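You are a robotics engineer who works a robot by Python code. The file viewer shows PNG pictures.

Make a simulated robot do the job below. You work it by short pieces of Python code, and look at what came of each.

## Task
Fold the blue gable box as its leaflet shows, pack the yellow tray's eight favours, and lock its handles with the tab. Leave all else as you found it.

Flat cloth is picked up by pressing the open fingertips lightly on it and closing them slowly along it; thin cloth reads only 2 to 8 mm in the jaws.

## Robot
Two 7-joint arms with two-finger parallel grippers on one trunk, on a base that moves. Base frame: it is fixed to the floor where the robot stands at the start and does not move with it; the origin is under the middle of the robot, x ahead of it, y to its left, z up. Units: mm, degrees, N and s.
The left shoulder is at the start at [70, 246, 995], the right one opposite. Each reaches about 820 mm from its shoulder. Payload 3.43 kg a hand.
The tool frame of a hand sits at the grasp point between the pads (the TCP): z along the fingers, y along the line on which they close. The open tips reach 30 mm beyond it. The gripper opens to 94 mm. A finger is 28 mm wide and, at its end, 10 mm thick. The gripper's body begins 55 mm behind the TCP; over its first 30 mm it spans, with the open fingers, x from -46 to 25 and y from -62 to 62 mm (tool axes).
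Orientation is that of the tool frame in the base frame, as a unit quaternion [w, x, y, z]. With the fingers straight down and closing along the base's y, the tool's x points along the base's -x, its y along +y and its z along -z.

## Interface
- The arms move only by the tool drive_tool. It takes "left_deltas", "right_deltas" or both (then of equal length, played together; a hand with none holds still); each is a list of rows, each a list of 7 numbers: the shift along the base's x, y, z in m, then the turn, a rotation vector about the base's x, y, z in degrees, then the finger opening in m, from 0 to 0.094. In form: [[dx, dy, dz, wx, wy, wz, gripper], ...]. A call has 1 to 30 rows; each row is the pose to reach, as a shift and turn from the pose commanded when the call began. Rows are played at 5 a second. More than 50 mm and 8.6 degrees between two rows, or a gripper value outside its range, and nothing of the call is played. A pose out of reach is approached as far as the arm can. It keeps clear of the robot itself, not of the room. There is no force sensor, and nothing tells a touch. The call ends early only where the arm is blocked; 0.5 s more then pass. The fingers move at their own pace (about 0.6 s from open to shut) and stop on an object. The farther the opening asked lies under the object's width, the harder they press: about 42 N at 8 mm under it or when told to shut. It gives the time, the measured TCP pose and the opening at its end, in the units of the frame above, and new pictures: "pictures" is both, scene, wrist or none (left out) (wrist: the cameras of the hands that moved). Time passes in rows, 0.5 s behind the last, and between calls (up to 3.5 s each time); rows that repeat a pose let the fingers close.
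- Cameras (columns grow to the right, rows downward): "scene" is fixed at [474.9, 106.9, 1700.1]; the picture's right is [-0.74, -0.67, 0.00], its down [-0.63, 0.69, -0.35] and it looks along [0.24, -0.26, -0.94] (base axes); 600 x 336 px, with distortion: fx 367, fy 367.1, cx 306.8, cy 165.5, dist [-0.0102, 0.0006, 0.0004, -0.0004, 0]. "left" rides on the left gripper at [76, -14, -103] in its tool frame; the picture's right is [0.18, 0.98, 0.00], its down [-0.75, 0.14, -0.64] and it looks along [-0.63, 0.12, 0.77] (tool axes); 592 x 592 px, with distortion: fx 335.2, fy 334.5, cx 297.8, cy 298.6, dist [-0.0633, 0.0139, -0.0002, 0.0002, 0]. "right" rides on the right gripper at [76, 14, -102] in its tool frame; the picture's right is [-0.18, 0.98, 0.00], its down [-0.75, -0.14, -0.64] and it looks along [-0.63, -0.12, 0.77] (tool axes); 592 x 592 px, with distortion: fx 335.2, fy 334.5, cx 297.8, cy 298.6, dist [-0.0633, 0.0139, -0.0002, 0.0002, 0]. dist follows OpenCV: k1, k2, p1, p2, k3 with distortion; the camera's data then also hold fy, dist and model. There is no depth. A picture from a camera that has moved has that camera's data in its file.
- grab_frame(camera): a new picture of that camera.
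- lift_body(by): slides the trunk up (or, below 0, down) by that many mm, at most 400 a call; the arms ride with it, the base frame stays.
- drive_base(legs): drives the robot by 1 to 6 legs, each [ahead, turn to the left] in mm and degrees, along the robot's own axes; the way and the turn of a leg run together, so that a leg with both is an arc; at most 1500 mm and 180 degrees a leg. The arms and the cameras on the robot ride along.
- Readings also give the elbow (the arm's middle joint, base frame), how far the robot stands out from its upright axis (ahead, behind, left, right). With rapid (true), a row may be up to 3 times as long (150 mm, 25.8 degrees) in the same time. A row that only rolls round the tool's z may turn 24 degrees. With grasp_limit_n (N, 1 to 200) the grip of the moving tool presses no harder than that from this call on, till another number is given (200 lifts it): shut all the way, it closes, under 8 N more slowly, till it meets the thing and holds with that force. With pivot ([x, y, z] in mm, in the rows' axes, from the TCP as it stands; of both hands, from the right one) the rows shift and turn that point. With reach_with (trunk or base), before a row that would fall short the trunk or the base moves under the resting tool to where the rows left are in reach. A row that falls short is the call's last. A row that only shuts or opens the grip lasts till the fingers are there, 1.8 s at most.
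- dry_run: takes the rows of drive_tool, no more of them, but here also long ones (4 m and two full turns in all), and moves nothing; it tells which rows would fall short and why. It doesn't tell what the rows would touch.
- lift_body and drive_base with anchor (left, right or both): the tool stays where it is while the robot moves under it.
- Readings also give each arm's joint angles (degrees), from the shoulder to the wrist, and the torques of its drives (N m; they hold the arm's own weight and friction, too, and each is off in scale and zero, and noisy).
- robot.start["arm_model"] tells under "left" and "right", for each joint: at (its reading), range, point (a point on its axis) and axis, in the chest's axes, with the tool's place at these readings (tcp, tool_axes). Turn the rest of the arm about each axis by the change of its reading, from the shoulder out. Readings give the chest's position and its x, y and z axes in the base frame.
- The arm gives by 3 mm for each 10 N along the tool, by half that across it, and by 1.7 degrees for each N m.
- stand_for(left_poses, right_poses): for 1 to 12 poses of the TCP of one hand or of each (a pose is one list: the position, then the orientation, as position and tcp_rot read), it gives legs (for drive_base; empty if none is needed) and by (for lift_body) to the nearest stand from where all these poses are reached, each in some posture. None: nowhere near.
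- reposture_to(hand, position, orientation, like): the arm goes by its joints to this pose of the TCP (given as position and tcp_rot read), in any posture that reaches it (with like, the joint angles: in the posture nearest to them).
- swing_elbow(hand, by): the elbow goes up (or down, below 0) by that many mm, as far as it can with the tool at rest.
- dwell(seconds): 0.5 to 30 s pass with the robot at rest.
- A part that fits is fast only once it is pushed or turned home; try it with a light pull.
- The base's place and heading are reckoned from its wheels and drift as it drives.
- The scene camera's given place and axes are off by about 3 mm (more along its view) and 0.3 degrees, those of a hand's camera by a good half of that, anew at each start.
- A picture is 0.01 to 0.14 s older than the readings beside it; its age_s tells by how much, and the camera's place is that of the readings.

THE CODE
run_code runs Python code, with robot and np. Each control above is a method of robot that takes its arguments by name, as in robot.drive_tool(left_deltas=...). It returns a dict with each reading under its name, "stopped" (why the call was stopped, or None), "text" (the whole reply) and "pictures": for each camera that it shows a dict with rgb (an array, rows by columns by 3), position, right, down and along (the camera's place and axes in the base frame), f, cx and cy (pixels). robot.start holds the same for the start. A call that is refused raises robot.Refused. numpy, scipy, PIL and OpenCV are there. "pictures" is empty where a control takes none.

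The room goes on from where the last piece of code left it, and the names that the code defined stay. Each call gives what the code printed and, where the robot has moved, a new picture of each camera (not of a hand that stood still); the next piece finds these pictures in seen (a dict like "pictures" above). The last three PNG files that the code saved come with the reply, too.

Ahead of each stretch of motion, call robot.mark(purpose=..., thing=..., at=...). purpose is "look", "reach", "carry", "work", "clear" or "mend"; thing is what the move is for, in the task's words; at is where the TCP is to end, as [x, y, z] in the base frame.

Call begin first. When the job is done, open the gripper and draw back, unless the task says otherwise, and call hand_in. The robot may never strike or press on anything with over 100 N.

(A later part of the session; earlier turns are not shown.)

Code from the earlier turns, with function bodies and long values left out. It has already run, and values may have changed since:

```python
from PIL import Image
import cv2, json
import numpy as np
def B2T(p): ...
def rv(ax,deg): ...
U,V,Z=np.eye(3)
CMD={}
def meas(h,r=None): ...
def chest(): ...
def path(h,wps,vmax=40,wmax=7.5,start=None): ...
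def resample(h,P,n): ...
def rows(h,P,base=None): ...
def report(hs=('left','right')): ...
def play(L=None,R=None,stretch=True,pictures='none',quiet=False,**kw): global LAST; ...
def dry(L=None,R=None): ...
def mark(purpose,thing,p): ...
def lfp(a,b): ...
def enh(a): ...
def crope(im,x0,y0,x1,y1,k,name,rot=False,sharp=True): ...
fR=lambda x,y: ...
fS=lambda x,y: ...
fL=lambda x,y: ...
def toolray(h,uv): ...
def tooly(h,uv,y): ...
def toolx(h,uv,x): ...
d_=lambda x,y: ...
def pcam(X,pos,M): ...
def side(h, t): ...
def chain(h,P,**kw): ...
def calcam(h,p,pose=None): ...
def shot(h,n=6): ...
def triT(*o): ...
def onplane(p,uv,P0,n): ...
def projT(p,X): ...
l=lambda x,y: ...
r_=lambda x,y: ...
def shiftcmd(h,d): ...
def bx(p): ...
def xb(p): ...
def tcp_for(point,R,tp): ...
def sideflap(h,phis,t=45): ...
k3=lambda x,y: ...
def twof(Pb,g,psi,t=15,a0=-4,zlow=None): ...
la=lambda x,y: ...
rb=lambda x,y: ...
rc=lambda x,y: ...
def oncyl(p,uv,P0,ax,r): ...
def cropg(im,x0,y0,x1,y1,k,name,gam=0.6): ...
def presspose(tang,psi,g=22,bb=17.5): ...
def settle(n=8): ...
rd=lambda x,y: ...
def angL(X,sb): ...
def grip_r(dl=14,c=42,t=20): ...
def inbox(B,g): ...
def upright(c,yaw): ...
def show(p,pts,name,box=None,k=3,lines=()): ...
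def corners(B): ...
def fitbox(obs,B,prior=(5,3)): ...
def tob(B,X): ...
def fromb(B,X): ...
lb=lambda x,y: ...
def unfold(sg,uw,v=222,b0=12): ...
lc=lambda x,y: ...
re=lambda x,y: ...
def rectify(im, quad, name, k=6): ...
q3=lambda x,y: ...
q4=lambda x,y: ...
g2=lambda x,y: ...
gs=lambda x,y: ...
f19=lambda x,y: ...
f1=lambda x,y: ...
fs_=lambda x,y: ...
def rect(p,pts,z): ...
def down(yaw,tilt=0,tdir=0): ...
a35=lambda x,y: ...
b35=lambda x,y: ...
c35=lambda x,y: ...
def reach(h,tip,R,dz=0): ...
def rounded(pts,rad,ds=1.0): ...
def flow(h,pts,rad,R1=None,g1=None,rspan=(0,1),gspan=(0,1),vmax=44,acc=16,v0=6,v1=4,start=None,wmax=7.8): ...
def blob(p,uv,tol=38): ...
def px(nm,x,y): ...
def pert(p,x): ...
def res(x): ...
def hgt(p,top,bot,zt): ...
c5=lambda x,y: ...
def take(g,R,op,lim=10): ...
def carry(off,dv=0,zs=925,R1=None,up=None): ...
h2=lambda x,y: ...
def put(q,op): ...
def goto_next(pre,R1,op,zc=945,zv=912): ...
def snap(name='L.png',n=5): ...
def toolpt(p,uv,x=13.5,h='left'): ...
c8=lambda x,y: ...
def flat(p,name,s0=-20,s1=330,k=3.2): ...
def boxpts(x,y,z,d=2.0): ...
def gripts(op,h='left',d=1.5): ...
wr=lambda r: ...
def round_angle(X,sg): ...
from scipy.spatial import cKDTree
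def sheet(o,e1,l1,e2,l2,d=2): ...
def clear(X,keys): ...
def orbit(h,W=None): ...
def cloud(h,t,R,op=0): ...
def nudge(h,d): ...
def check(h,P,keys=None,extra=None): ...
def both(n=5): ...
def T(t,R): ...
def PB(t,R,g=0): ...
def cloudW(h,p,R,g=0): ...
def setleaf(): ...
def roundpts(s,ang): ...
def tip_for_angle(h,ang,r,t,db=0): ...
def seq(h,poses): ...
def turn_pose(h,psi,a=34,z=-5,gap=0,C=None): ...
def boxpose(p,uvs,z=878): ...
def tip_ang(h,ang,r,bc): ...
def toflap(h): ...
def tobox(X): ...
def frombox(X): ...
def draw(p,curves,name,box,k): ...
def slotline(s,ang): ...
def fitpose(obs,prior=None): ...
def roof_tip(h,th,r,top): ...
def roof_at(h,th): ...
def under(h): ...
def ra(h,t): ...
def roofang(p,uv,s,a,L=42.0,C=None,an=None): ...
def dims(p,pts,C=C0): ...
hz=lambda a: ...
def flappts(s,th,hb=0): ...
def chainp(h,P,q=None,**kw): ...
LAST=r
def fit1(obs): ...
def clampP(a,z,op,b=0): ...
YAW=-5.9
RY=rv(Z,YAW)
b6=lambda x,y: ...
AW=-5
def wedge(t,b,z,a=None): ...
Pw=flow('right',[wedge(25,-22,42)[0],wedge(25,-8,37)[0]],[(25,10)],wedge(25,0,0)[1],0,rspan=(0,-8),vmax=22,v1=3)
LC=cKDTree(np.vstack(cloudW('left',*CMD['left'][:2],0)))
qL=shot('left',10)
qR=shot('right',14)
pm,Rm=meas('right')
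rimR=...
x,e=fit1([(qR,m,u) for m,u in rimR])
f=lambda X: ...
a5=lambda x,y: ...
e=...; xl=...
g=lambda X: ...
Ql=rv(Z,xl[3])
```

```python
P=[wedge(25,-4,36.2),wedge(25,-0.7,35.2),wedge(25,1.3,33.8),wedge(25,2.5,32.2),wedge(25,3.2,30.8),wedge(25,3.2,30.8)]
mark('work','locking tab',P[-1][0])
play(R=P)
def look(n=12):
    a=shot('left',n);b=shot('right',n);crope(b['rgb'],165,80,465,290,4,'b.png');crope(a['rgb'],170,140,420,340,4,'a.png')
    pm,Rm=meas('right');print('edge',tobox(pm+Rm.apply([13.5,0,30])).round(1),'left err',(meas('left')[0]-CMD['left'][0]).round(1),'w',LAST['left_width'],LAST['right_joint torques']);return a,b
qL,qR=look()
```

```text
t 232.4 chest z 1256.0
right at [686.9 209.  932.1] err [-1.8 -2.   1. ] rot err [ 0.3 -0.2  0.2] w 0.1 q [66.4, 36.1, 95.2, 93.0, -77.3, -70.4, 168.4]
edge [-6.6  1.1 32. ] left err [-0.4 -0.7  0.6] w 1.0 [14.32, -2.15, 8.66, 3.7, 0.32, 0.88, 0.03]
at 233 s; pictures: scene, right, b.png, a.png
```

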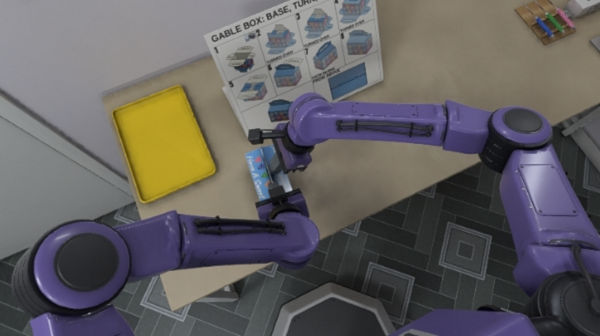

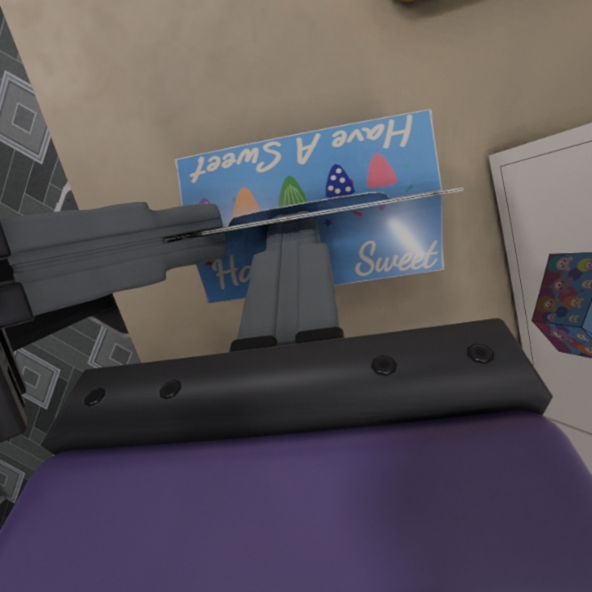

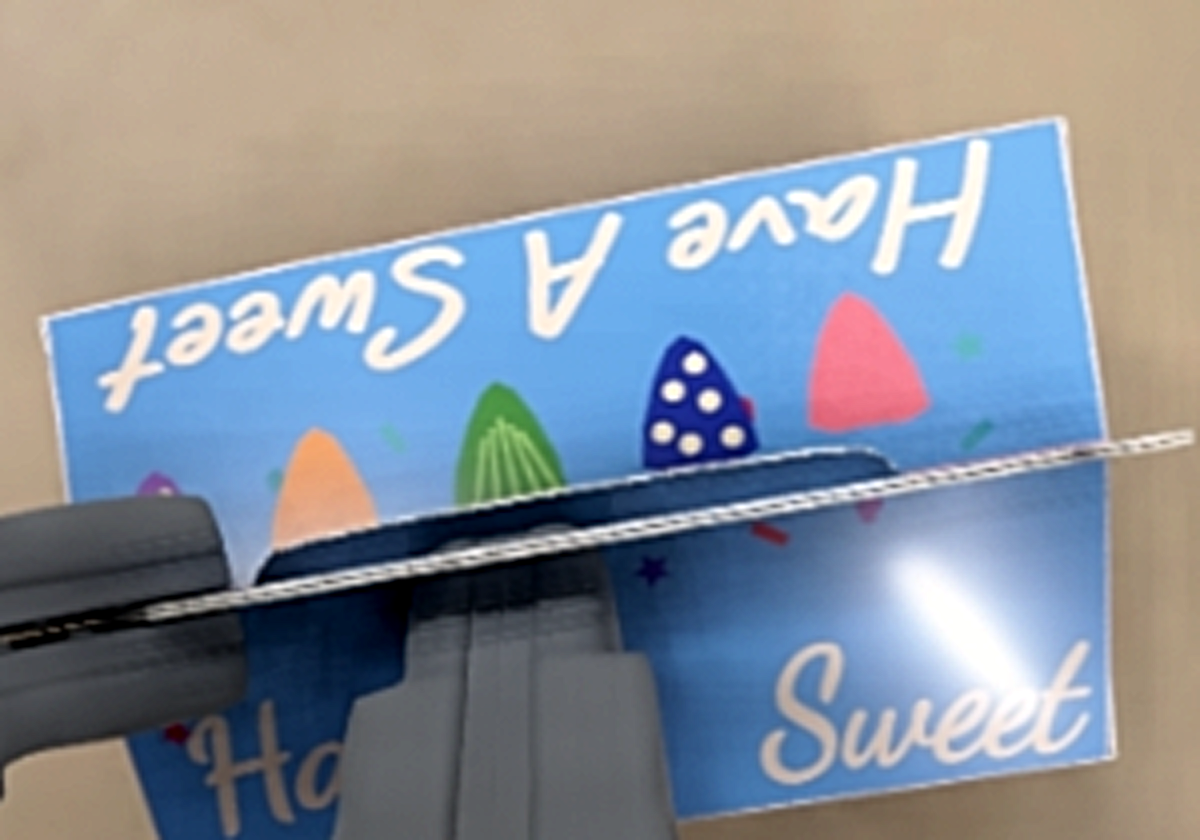

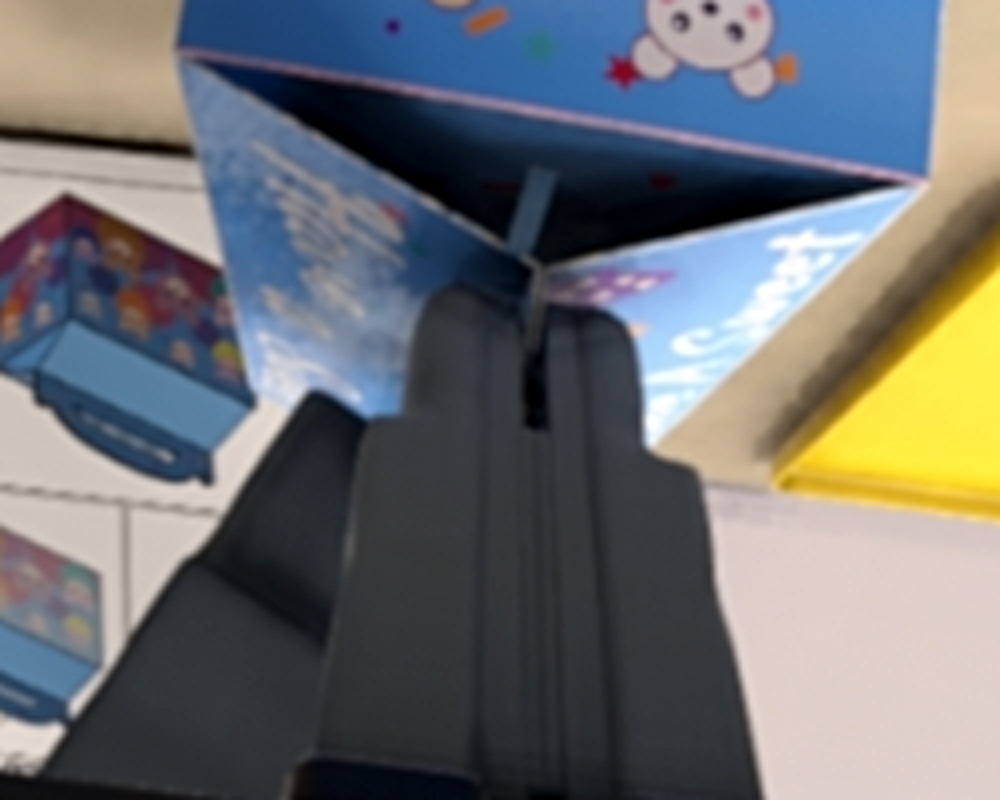

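```python
b4=lambda x,y:(165+(x+.5)/4-.5,80+(y+.5)/4-.5)
def state(cs,tabpts,top):
    M=[[-63.8,38.8,0],[63.8,38.8,0],[63.8,-38.8,0],[-63.8,-38.8,0]]
    x,e=fit1([(qR,m,b4(*u)) for m,u in zip(M,cs) if u]);f=lambda X:rv(Z,x[3]).inv().apply(X-x[:3]);pm,Rm=meas('right')
    print('box',x.round(1),e,'edge',f(pm+Rm.apply([13.5,0,30])).round(1),'camera',f(B2T(qR['position'])).round())
    for u in top: print(' handle top',f(onplane(qR,b4(*u),[0,0,x[2]+53.5],Z)).round(1))
    for u in tabpts: print(' tab tip',f(onplane(qR,b4(*u),[0,0,x[2]+32.5],Z)).round(1))
state([(42,318),(1064,117),(1115,757),None],[(420,517),(560,488),(720,461)],[(420,562),(560,539),(720,513)])
crope(qR['rgb'],215,180,405,240,7,'b.png')
```

```text
box [696.  232.  880.2  -5.4] 1.3 edge [-6.7  1.3 30.6] camera [  8.   1. 176.]
 handle top [-12.3   0.4  53.5]
 handle top [ 0.5  0.3 53.5]
 handle top [14.7  0.2 53.5]
 tab tip [-14.9   4.9  32.5]
 tab tip [ 0.   5.3 32.5]
 tab tip [16.6  5.2 32.5]
at 233 s; pictures: b.png
```

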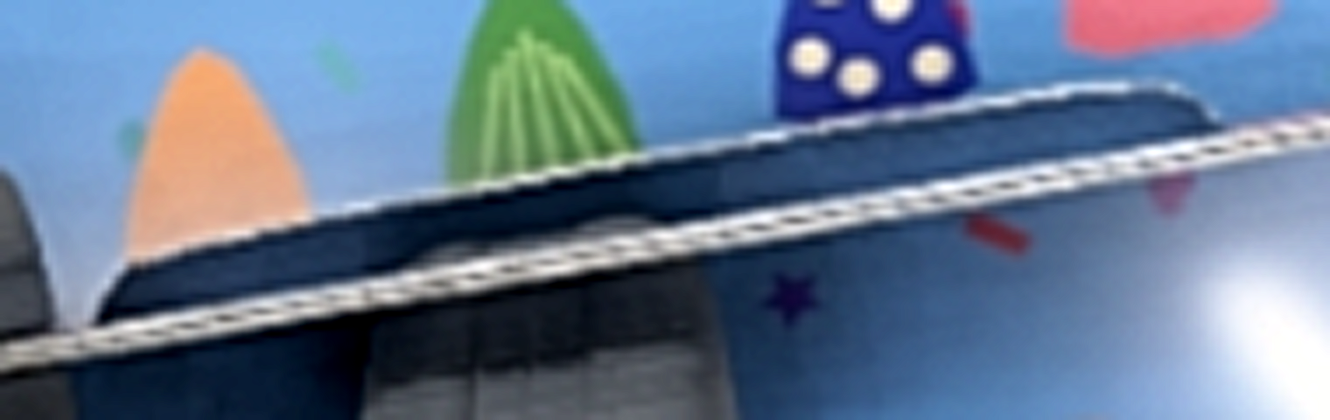

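```python
P=[wedge(24,3.0,29.8),wedge(23,2.9,28.8),wedge(23,2.9,28.8)]
mark('work','locking tab',P[-1][0])
play(R=P)
qL,qR=look()
```

```text
t 233.8 chest z 1256.0
right at [686.4 209.4 931.1] err [-2.3 -2.   1.2] rot err [ 0.4 -0.1  0.1] w 0.1 q [67.5, 35.1, 94.1, 92.5, -77.3, -72.1, 170.2]
edge [-7.1  0.8 30.2] left err [-0.7 -0.9  0.5] w 1.0 [14.86, -0.61, 8.11, 2.74, 0.23, 0.38, 0.11]
at 234 s; pictures: scene, b.png, a.png
```

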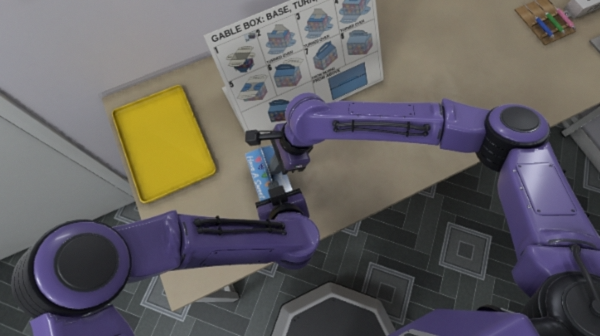

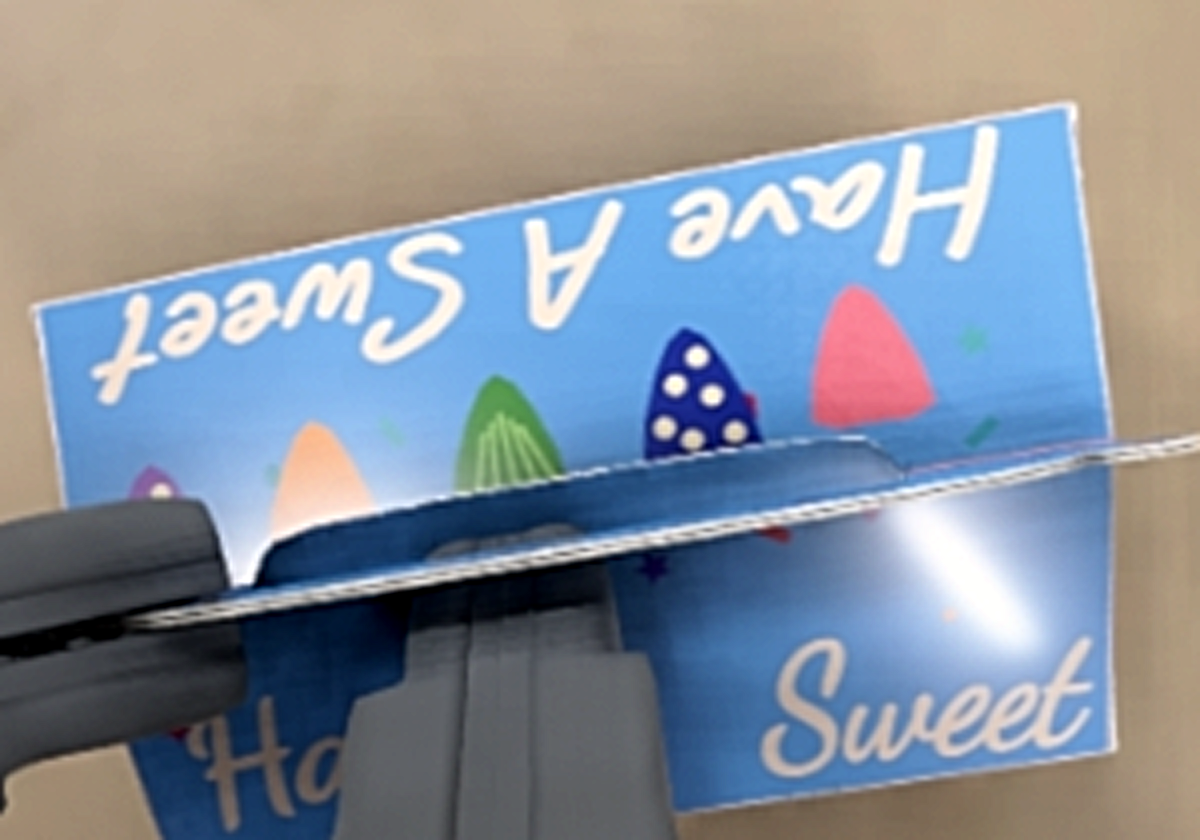

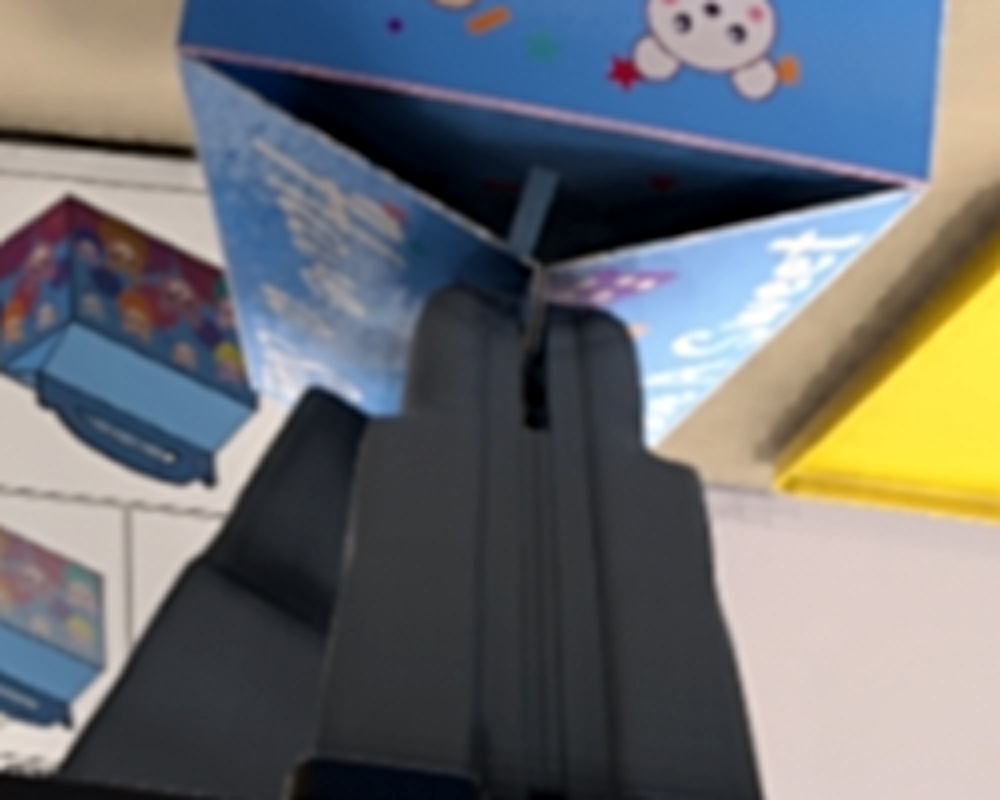

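```python
state([(31,306),(1075,102),(1117,751),None],[(420,507),(560,477),(720,449)],[(420,578),(560,552),(720,525)])
crope(qR['rgb'],215,180,405,240,7,'b.png')
```

```text
box [695.5 231.7 880.3  -5.6] 0.9 edge [-6.8  1.3 28.6] camera [  8.   6. 174.]
 handle top [-12.4  -0.2  53.5]
 handle top [ 0.3  0.  53.5]
 handle top [14.4  0.1 53.5]
 tab tip [-14.6   5.9  32.5]
 tab tip [ 0.1  6.4 32.5]
 tab tip [16.4  6.5 32.5]
at 234 s; pictures: b.png
```

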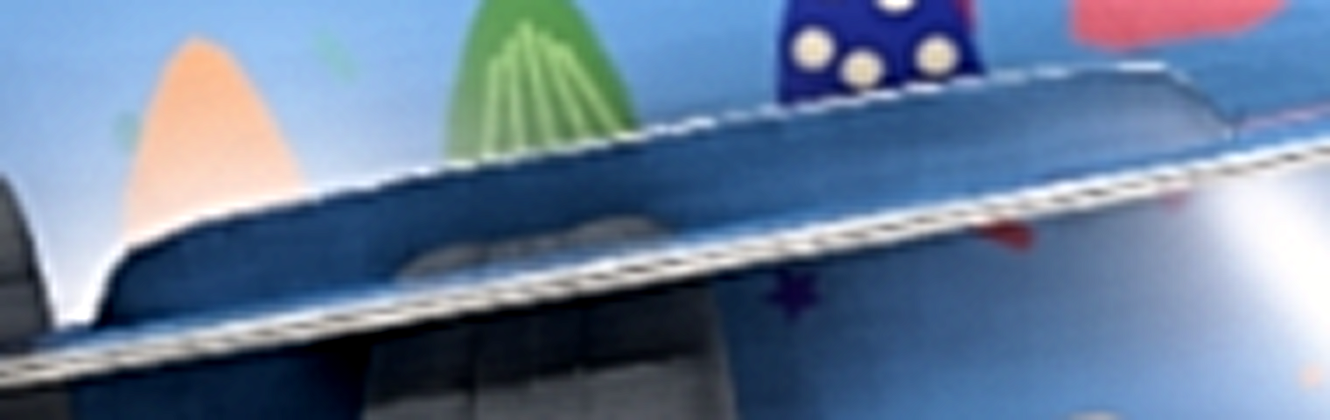

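```python
P=[wedge(20.5,2.8,28.3),wedge(18,2.6,27.8),wedge(18,2.6,27.8)]
dry(R=P)
mark('work','locking tab',P[-1][0])
play(R=P)
qL,qR=look()
```

```text
right 3 every row is in reach
t 235.2 chest z 1254.9
right at [686.4 213.  932.5] err [-2.5 -0.2  1.5] rot err [ 0.3 -0.2  0.1] w 0.1 q [81.5, 31.6, 77.9, 91.5, -71.6, -66.8, 172.4]
edge [-7.4  2.3 29.5] left err [0.3 0.4 0.4] w 1.0 [14.86, 0.12, 7.68, 1.46, 0.17, 0.33, 0.07]
at 235 s; pictures: scene, right, b.png, a.png
```

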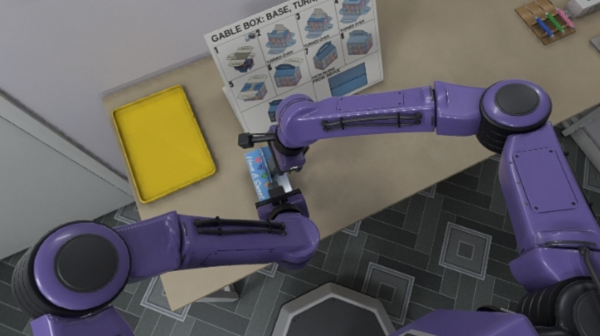

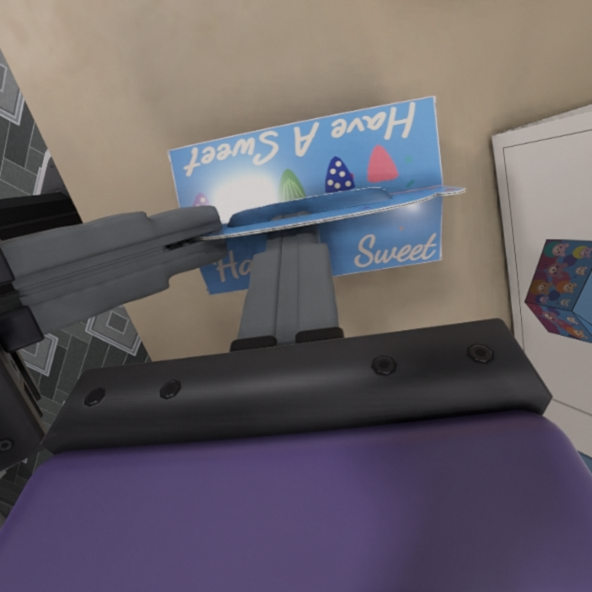

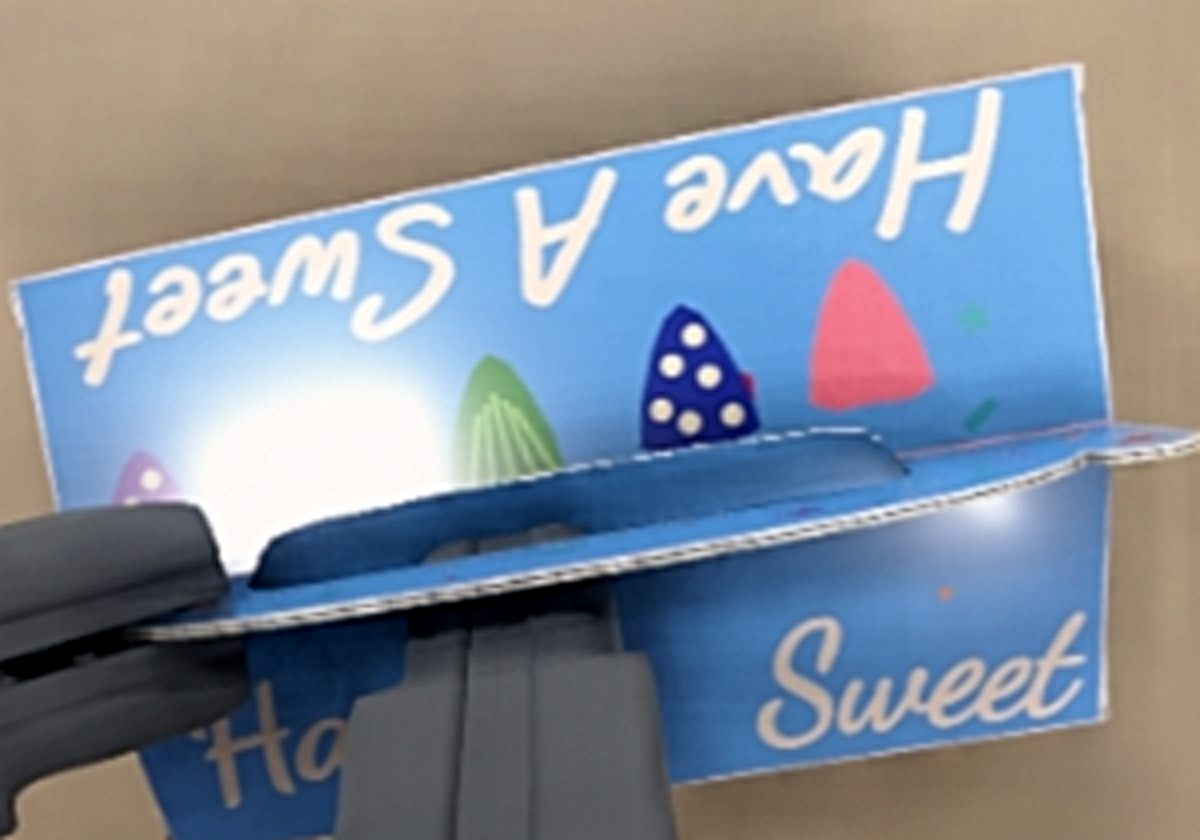

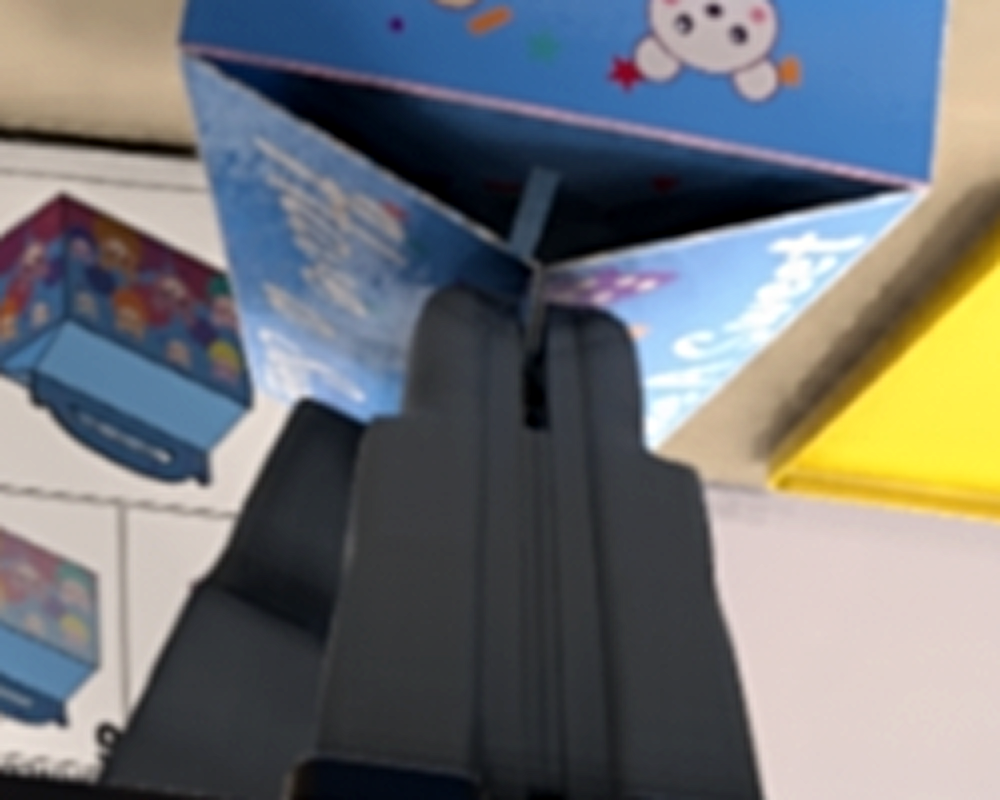

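```python
state([(10,281),(1082,64),(1107,719),None],[(420,503),(560,470),(720,441)],[(420,605),(560,584),(720,554)])
crope(qR['rgb'],215,175,405,245,7,'b.png')
```

```text
box [695.4 233.6 879.9  -5.4] 1.6 edge [-6.8  0.8 28.4] camera [  8.  18. 173.]
 handle top [-12.9  -0.7  53.5]
 handle top [-0.2 -1.  53.5]
 handle top [14.  -0.7 53.5]
 tab tip [-14.4   6.2  32.5]
 tab tip [ 0.3  7.  32.5]
 tab tip [16.5  7.1 32.5]
at 235 s; pictures: b.png
```

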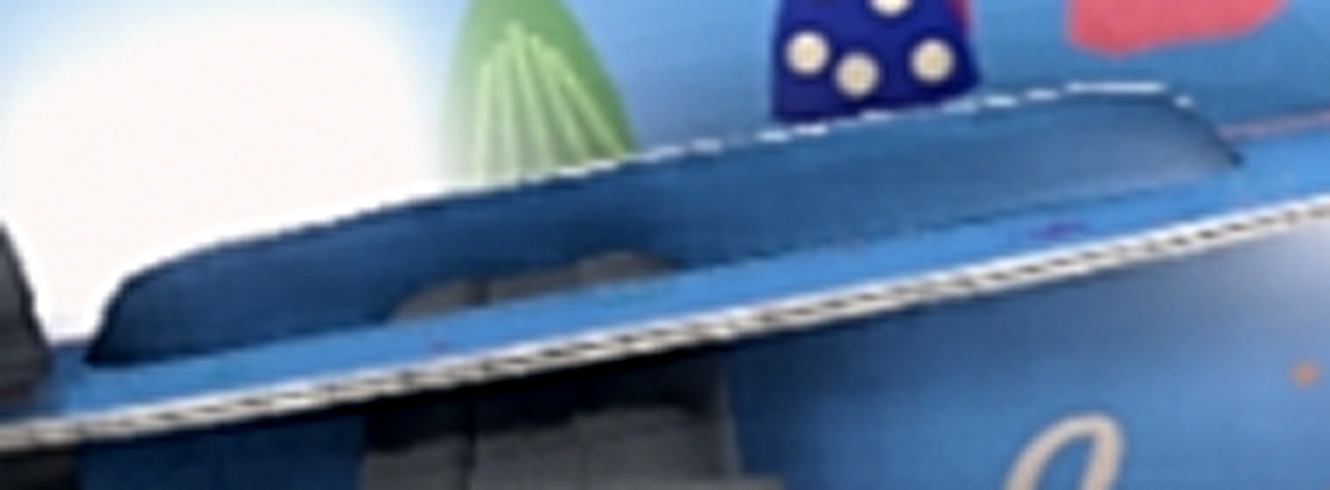

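```python
P=[wedge(15.5,2.5,27.6),wedge(13,2.3,27.4),wedge(13,2.3,27.4)]
dry(R=P)
mark('work','locking tab',P[-1][0])
play(R=P)
qL,qR=look()
```

```text
right 3 every row is in reach
t 236.1 chest z 1257.0
right at [687.  215.  933.1] err [-2.1 -0.2  0.7] rot err [ 0.5 -0.   0.1] w 0.1 q [92.9, 25.3, 63.9, 89.6, -64.1, -61.7, 172.3]
edge [-7.1  2.1 28.3] left err [0.4 0.6 0.2] w 1.0 [14.92, -1.02, 7.19, -1.29, 0.16, 0.38, 0.04]
at 236 s; pictures: scene, right, b.png, a.png
```

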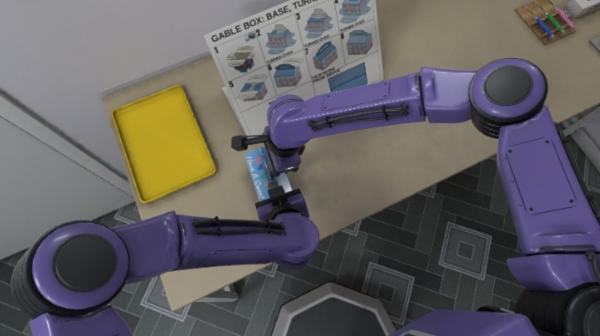

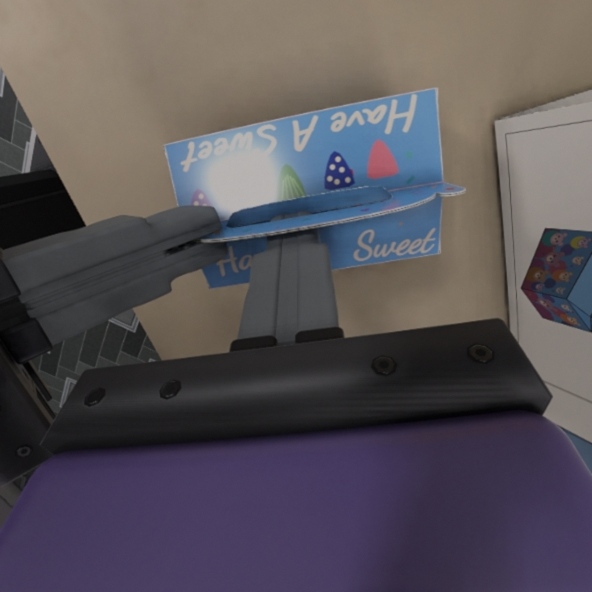

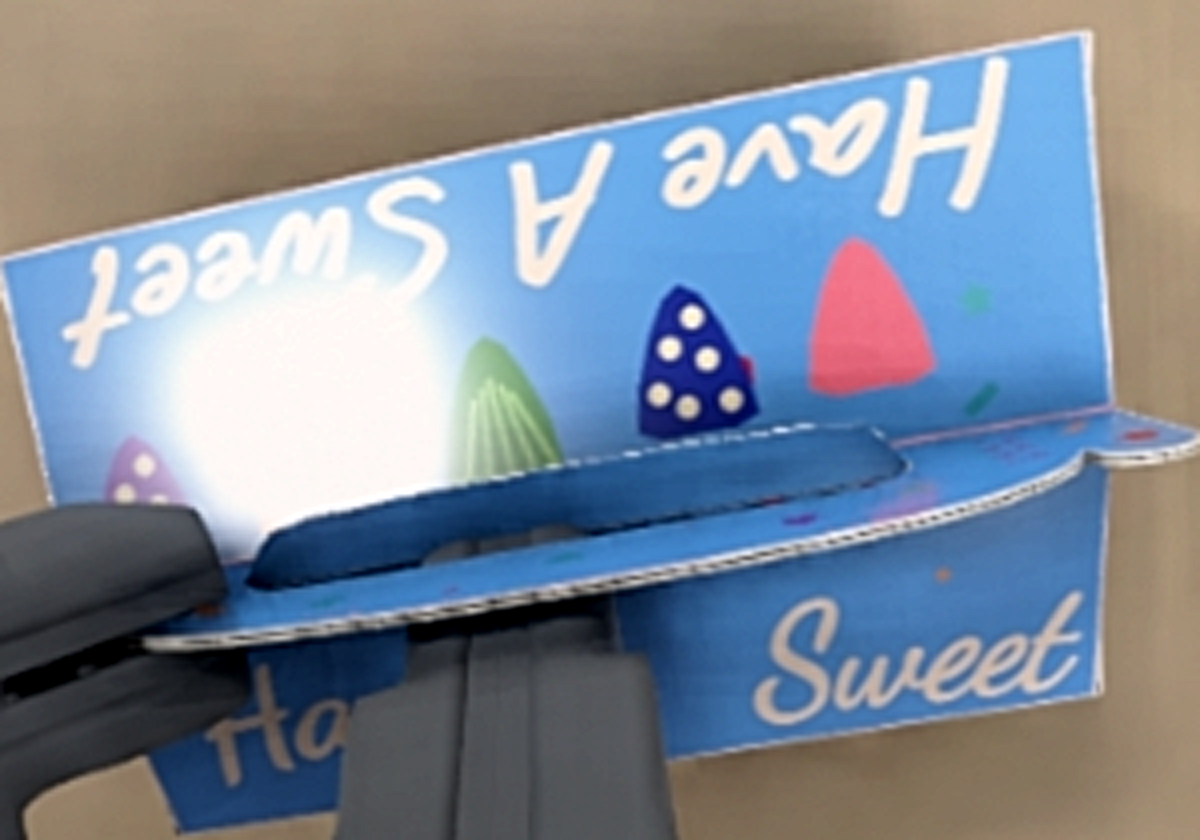

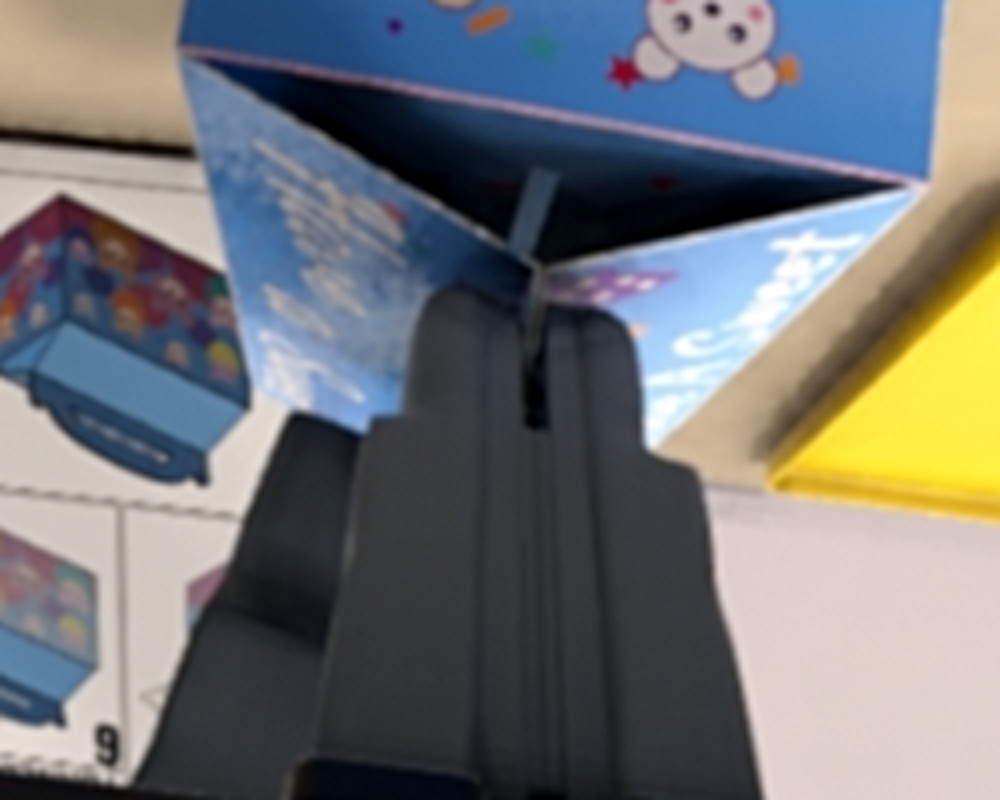

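```python
P=[wedge(10.5,2.1,27.3),wedge(8,1.9,27.2)]+[wedge(8,1.9,27.2)]*3
dry(R=P)
mark('work','locking tab',P[-1][0])
play(R=P)
qL,qR=look();tR=qR
crope(qR['rgb'],215,175,405,245,7,'c.png')
```

```text
right 5 every row is in reach
t 237.2 chest z 1252.2
right at [687.4 216.2 935.2] err [-1.9 -0.9  1.4] rot err [ 0.4 -0.1  0. ] w 0.1 q [101.3, 18.2, 53.9, 88.1, -56.3, -59.4, 172.1]
edge [-6.8  1.  28.7] left err [0.4 0.1 0.3] w 1.0 [15.62, -0.86, 7.14, -2.58, 0.04, 0.52, 0.05]
at 237 s; pictures: scene, right, b.png, a.png, c.png
```

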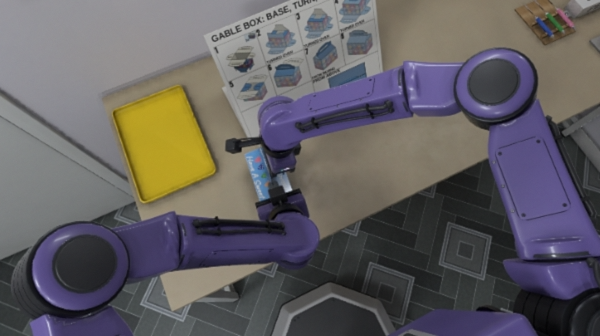

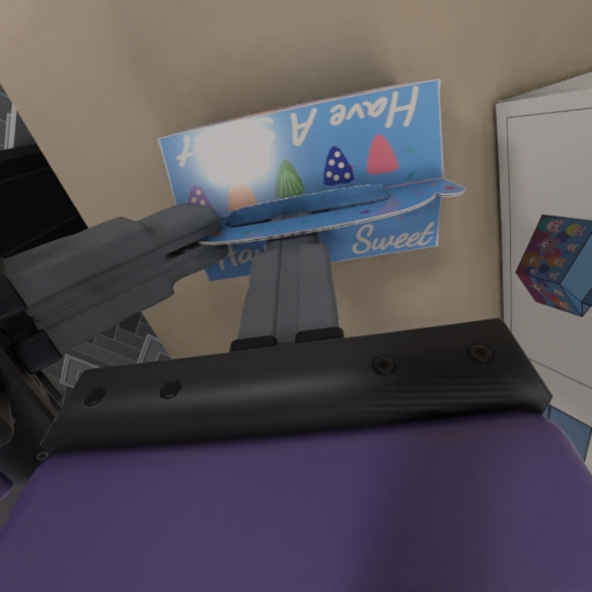

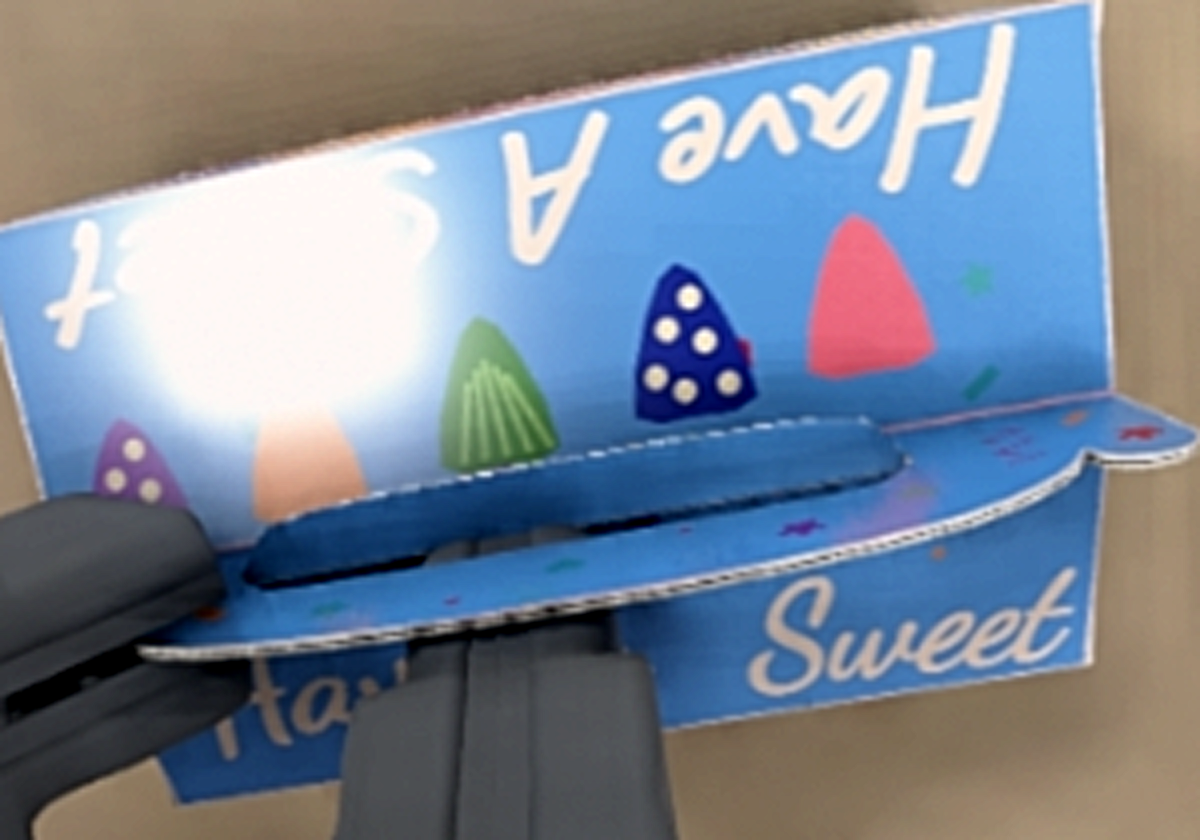

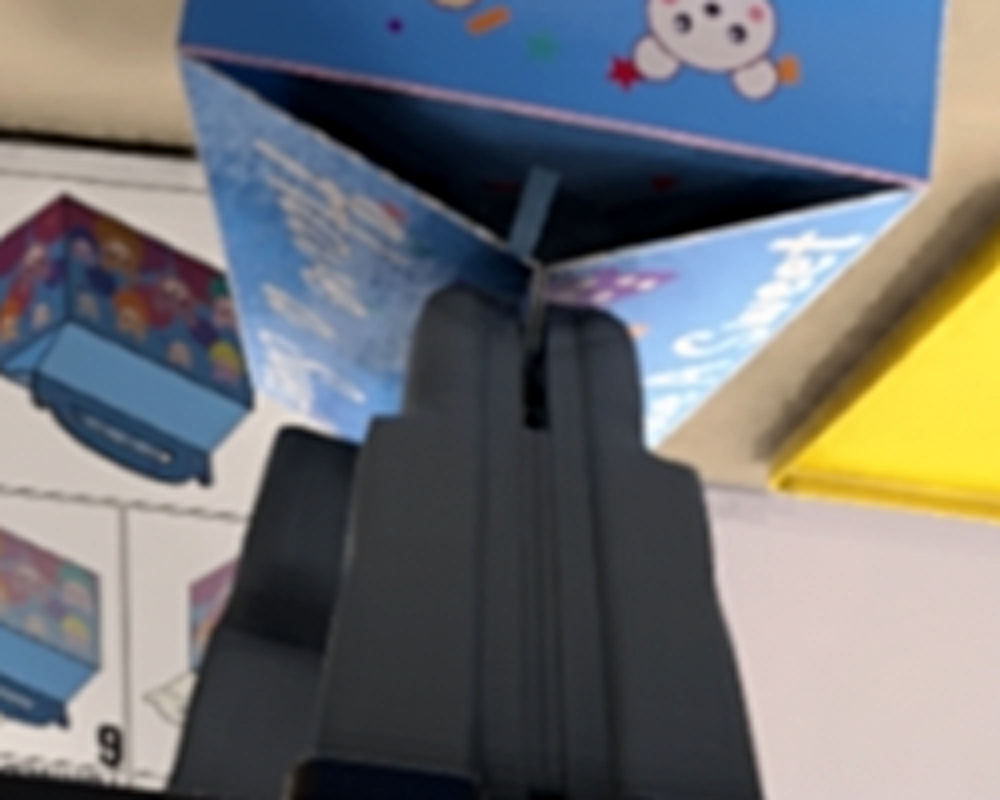

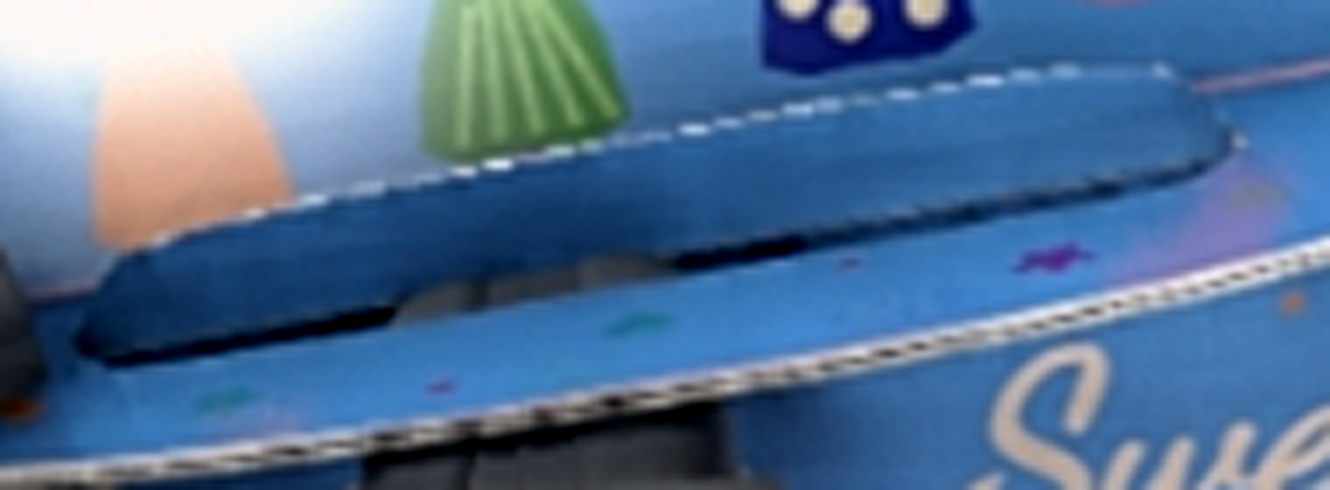

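```python
P=[wedge(8,-1,29.5),wedge(8,-6,32),wedge(8,-12,36)]
mark('clear','locking tab',P[-1][0])
play(R=P)
settle(6)
qL,qR=look()
crope(qR['rgb'],205,145,405,235,7,'c.png')
```

```text
t 238.3 chest z 1257.0
right at [686.9 203.  943.4] err [-1.  -0.3  0.8] rot err [ 0.4 -0.2  0. ] w 0.1 q [104.9, 18.4, 49.7, 90.0, -53.6, -56.1, 169.3]
edge [ -5.9 -12.2  36.9] left err [-0.  -1.5  1.9] w 1.0 [16.48, 1.52, 7.16, -3.26, 0.12, 0.24, 0.0]
at 238 s; pictures: scene, right, b.png, a.png, c.png
```

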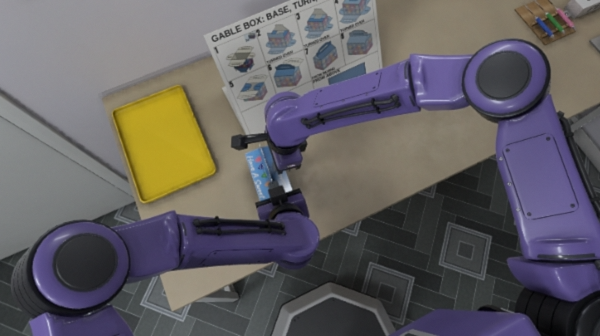

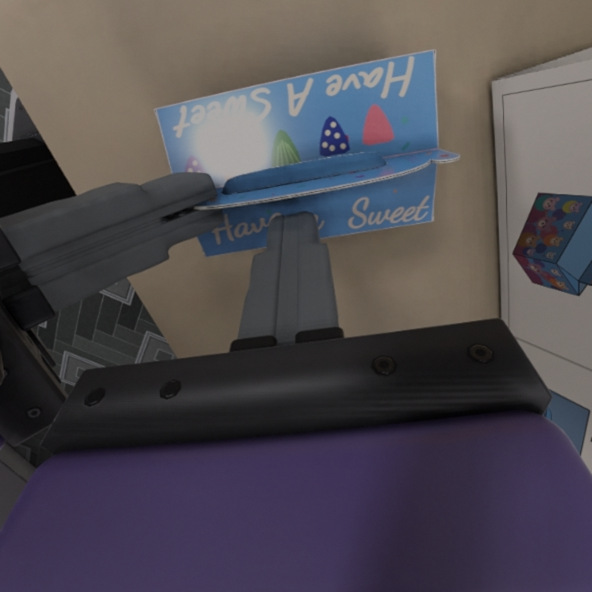

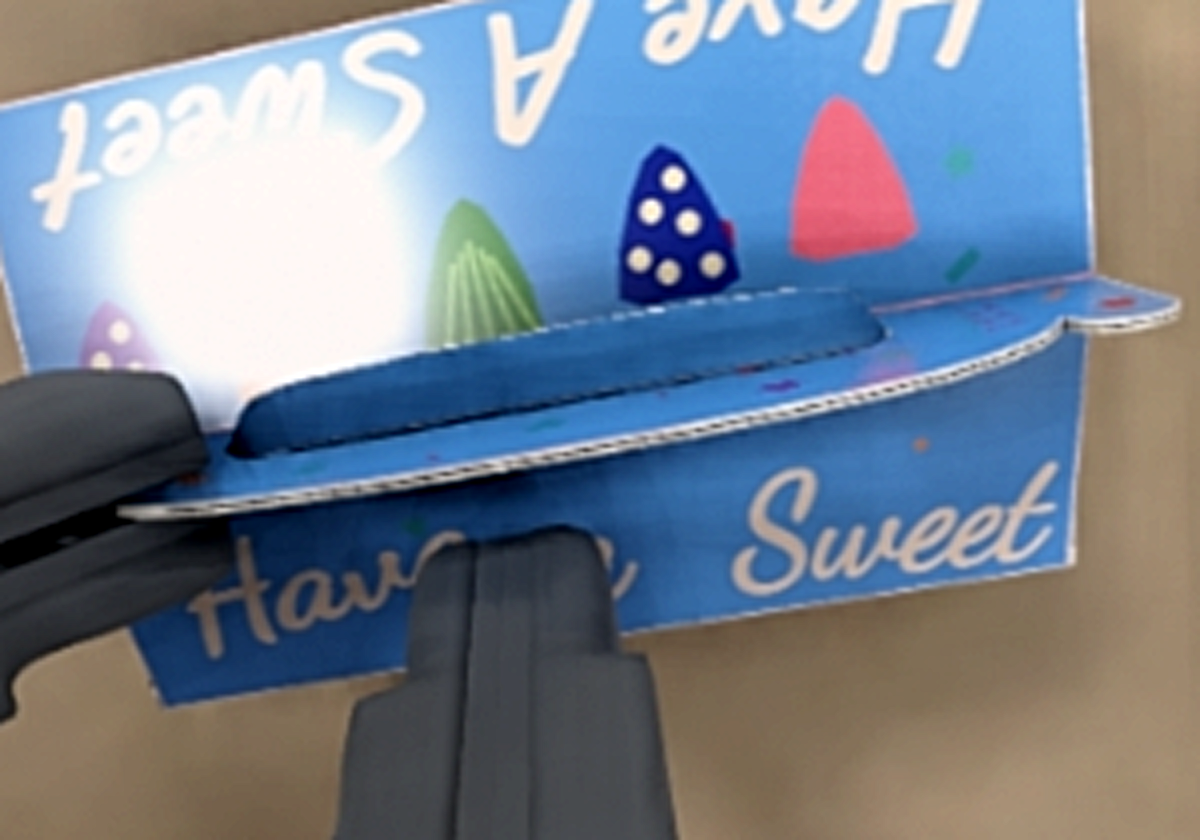

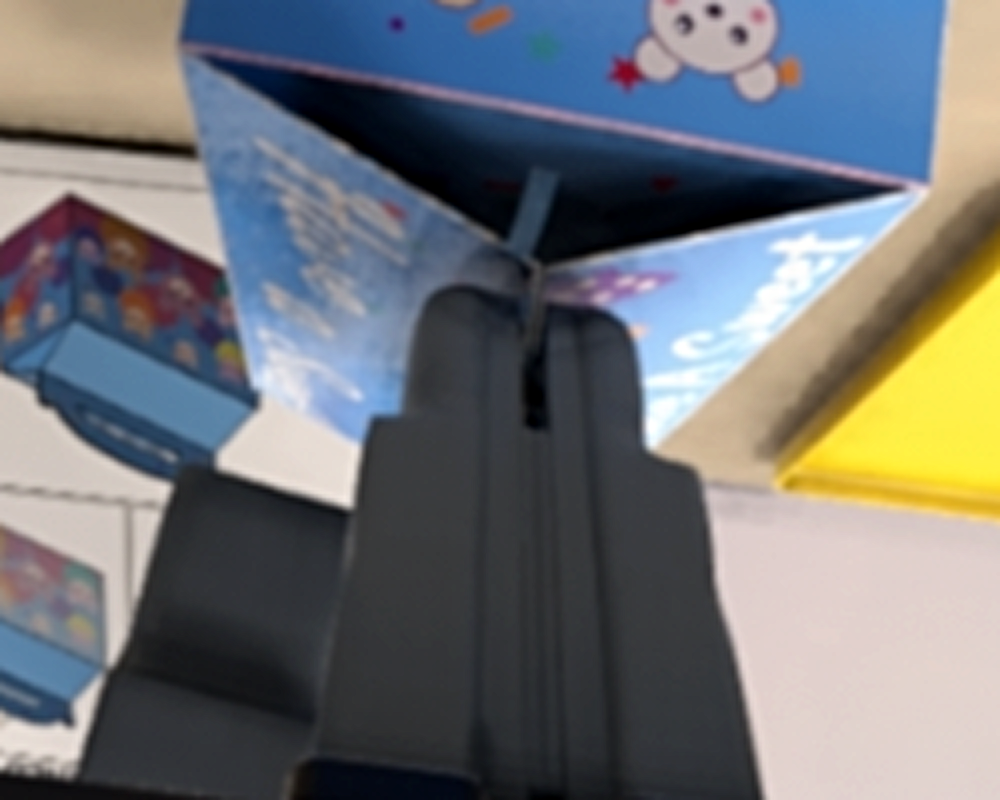

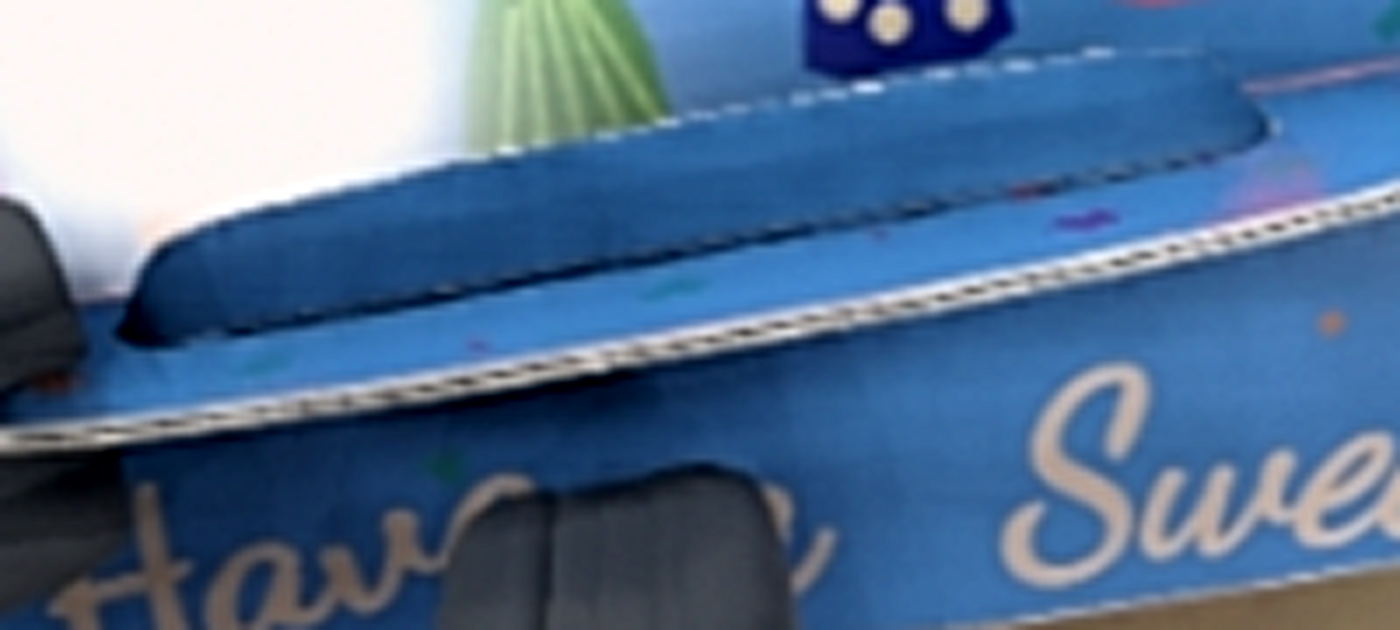

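```python
import inspect
print(CMD)
print(meas('left'), meas('right'))
both(1)
look()
```

```text
{'left': (array([629.7, 239.6, 926.3]), Rotation.from_matrix(array([[-0.7,  0.1,  0.7],
                            [ 0.1,  1. , -0.1],
                            [-0.7, -0. , -0.7]])), 0), 'right': (array([687.9, 203.2, 942.6]), Rotation.from_matrix(array([[ 0.1,  1. ,  0. ],
                            [ 1. , -0.1,  0.1],
                            [ 0.1, -0. , -1. ]])), 0)}
(array([629.7, 238.1, 928.2]), Rotation.from_matrix(array([[-0.7,  0.1,  0.7],
                            [ 0.1,  1. , -0.1],
                            [-0.7,  0. , -0.7]]))) (array([686.9, 203. , 943.4]), Rotation.from_matrix(array([[ 0.1,  1. ,  0. ],
                            [ 1. , -0.1,  0.1],
                            [ 0.1,  0. , -1. ]])))
edge [ -5.9 -12.2  36.9] left err [-0.  -1.5  1.9] w 1.0 [16.48, 1.52, 7.16, -3.26, 0.12, 0.24, 0.0]
at 238 s; pictures: R.png, b.png, a.png
```

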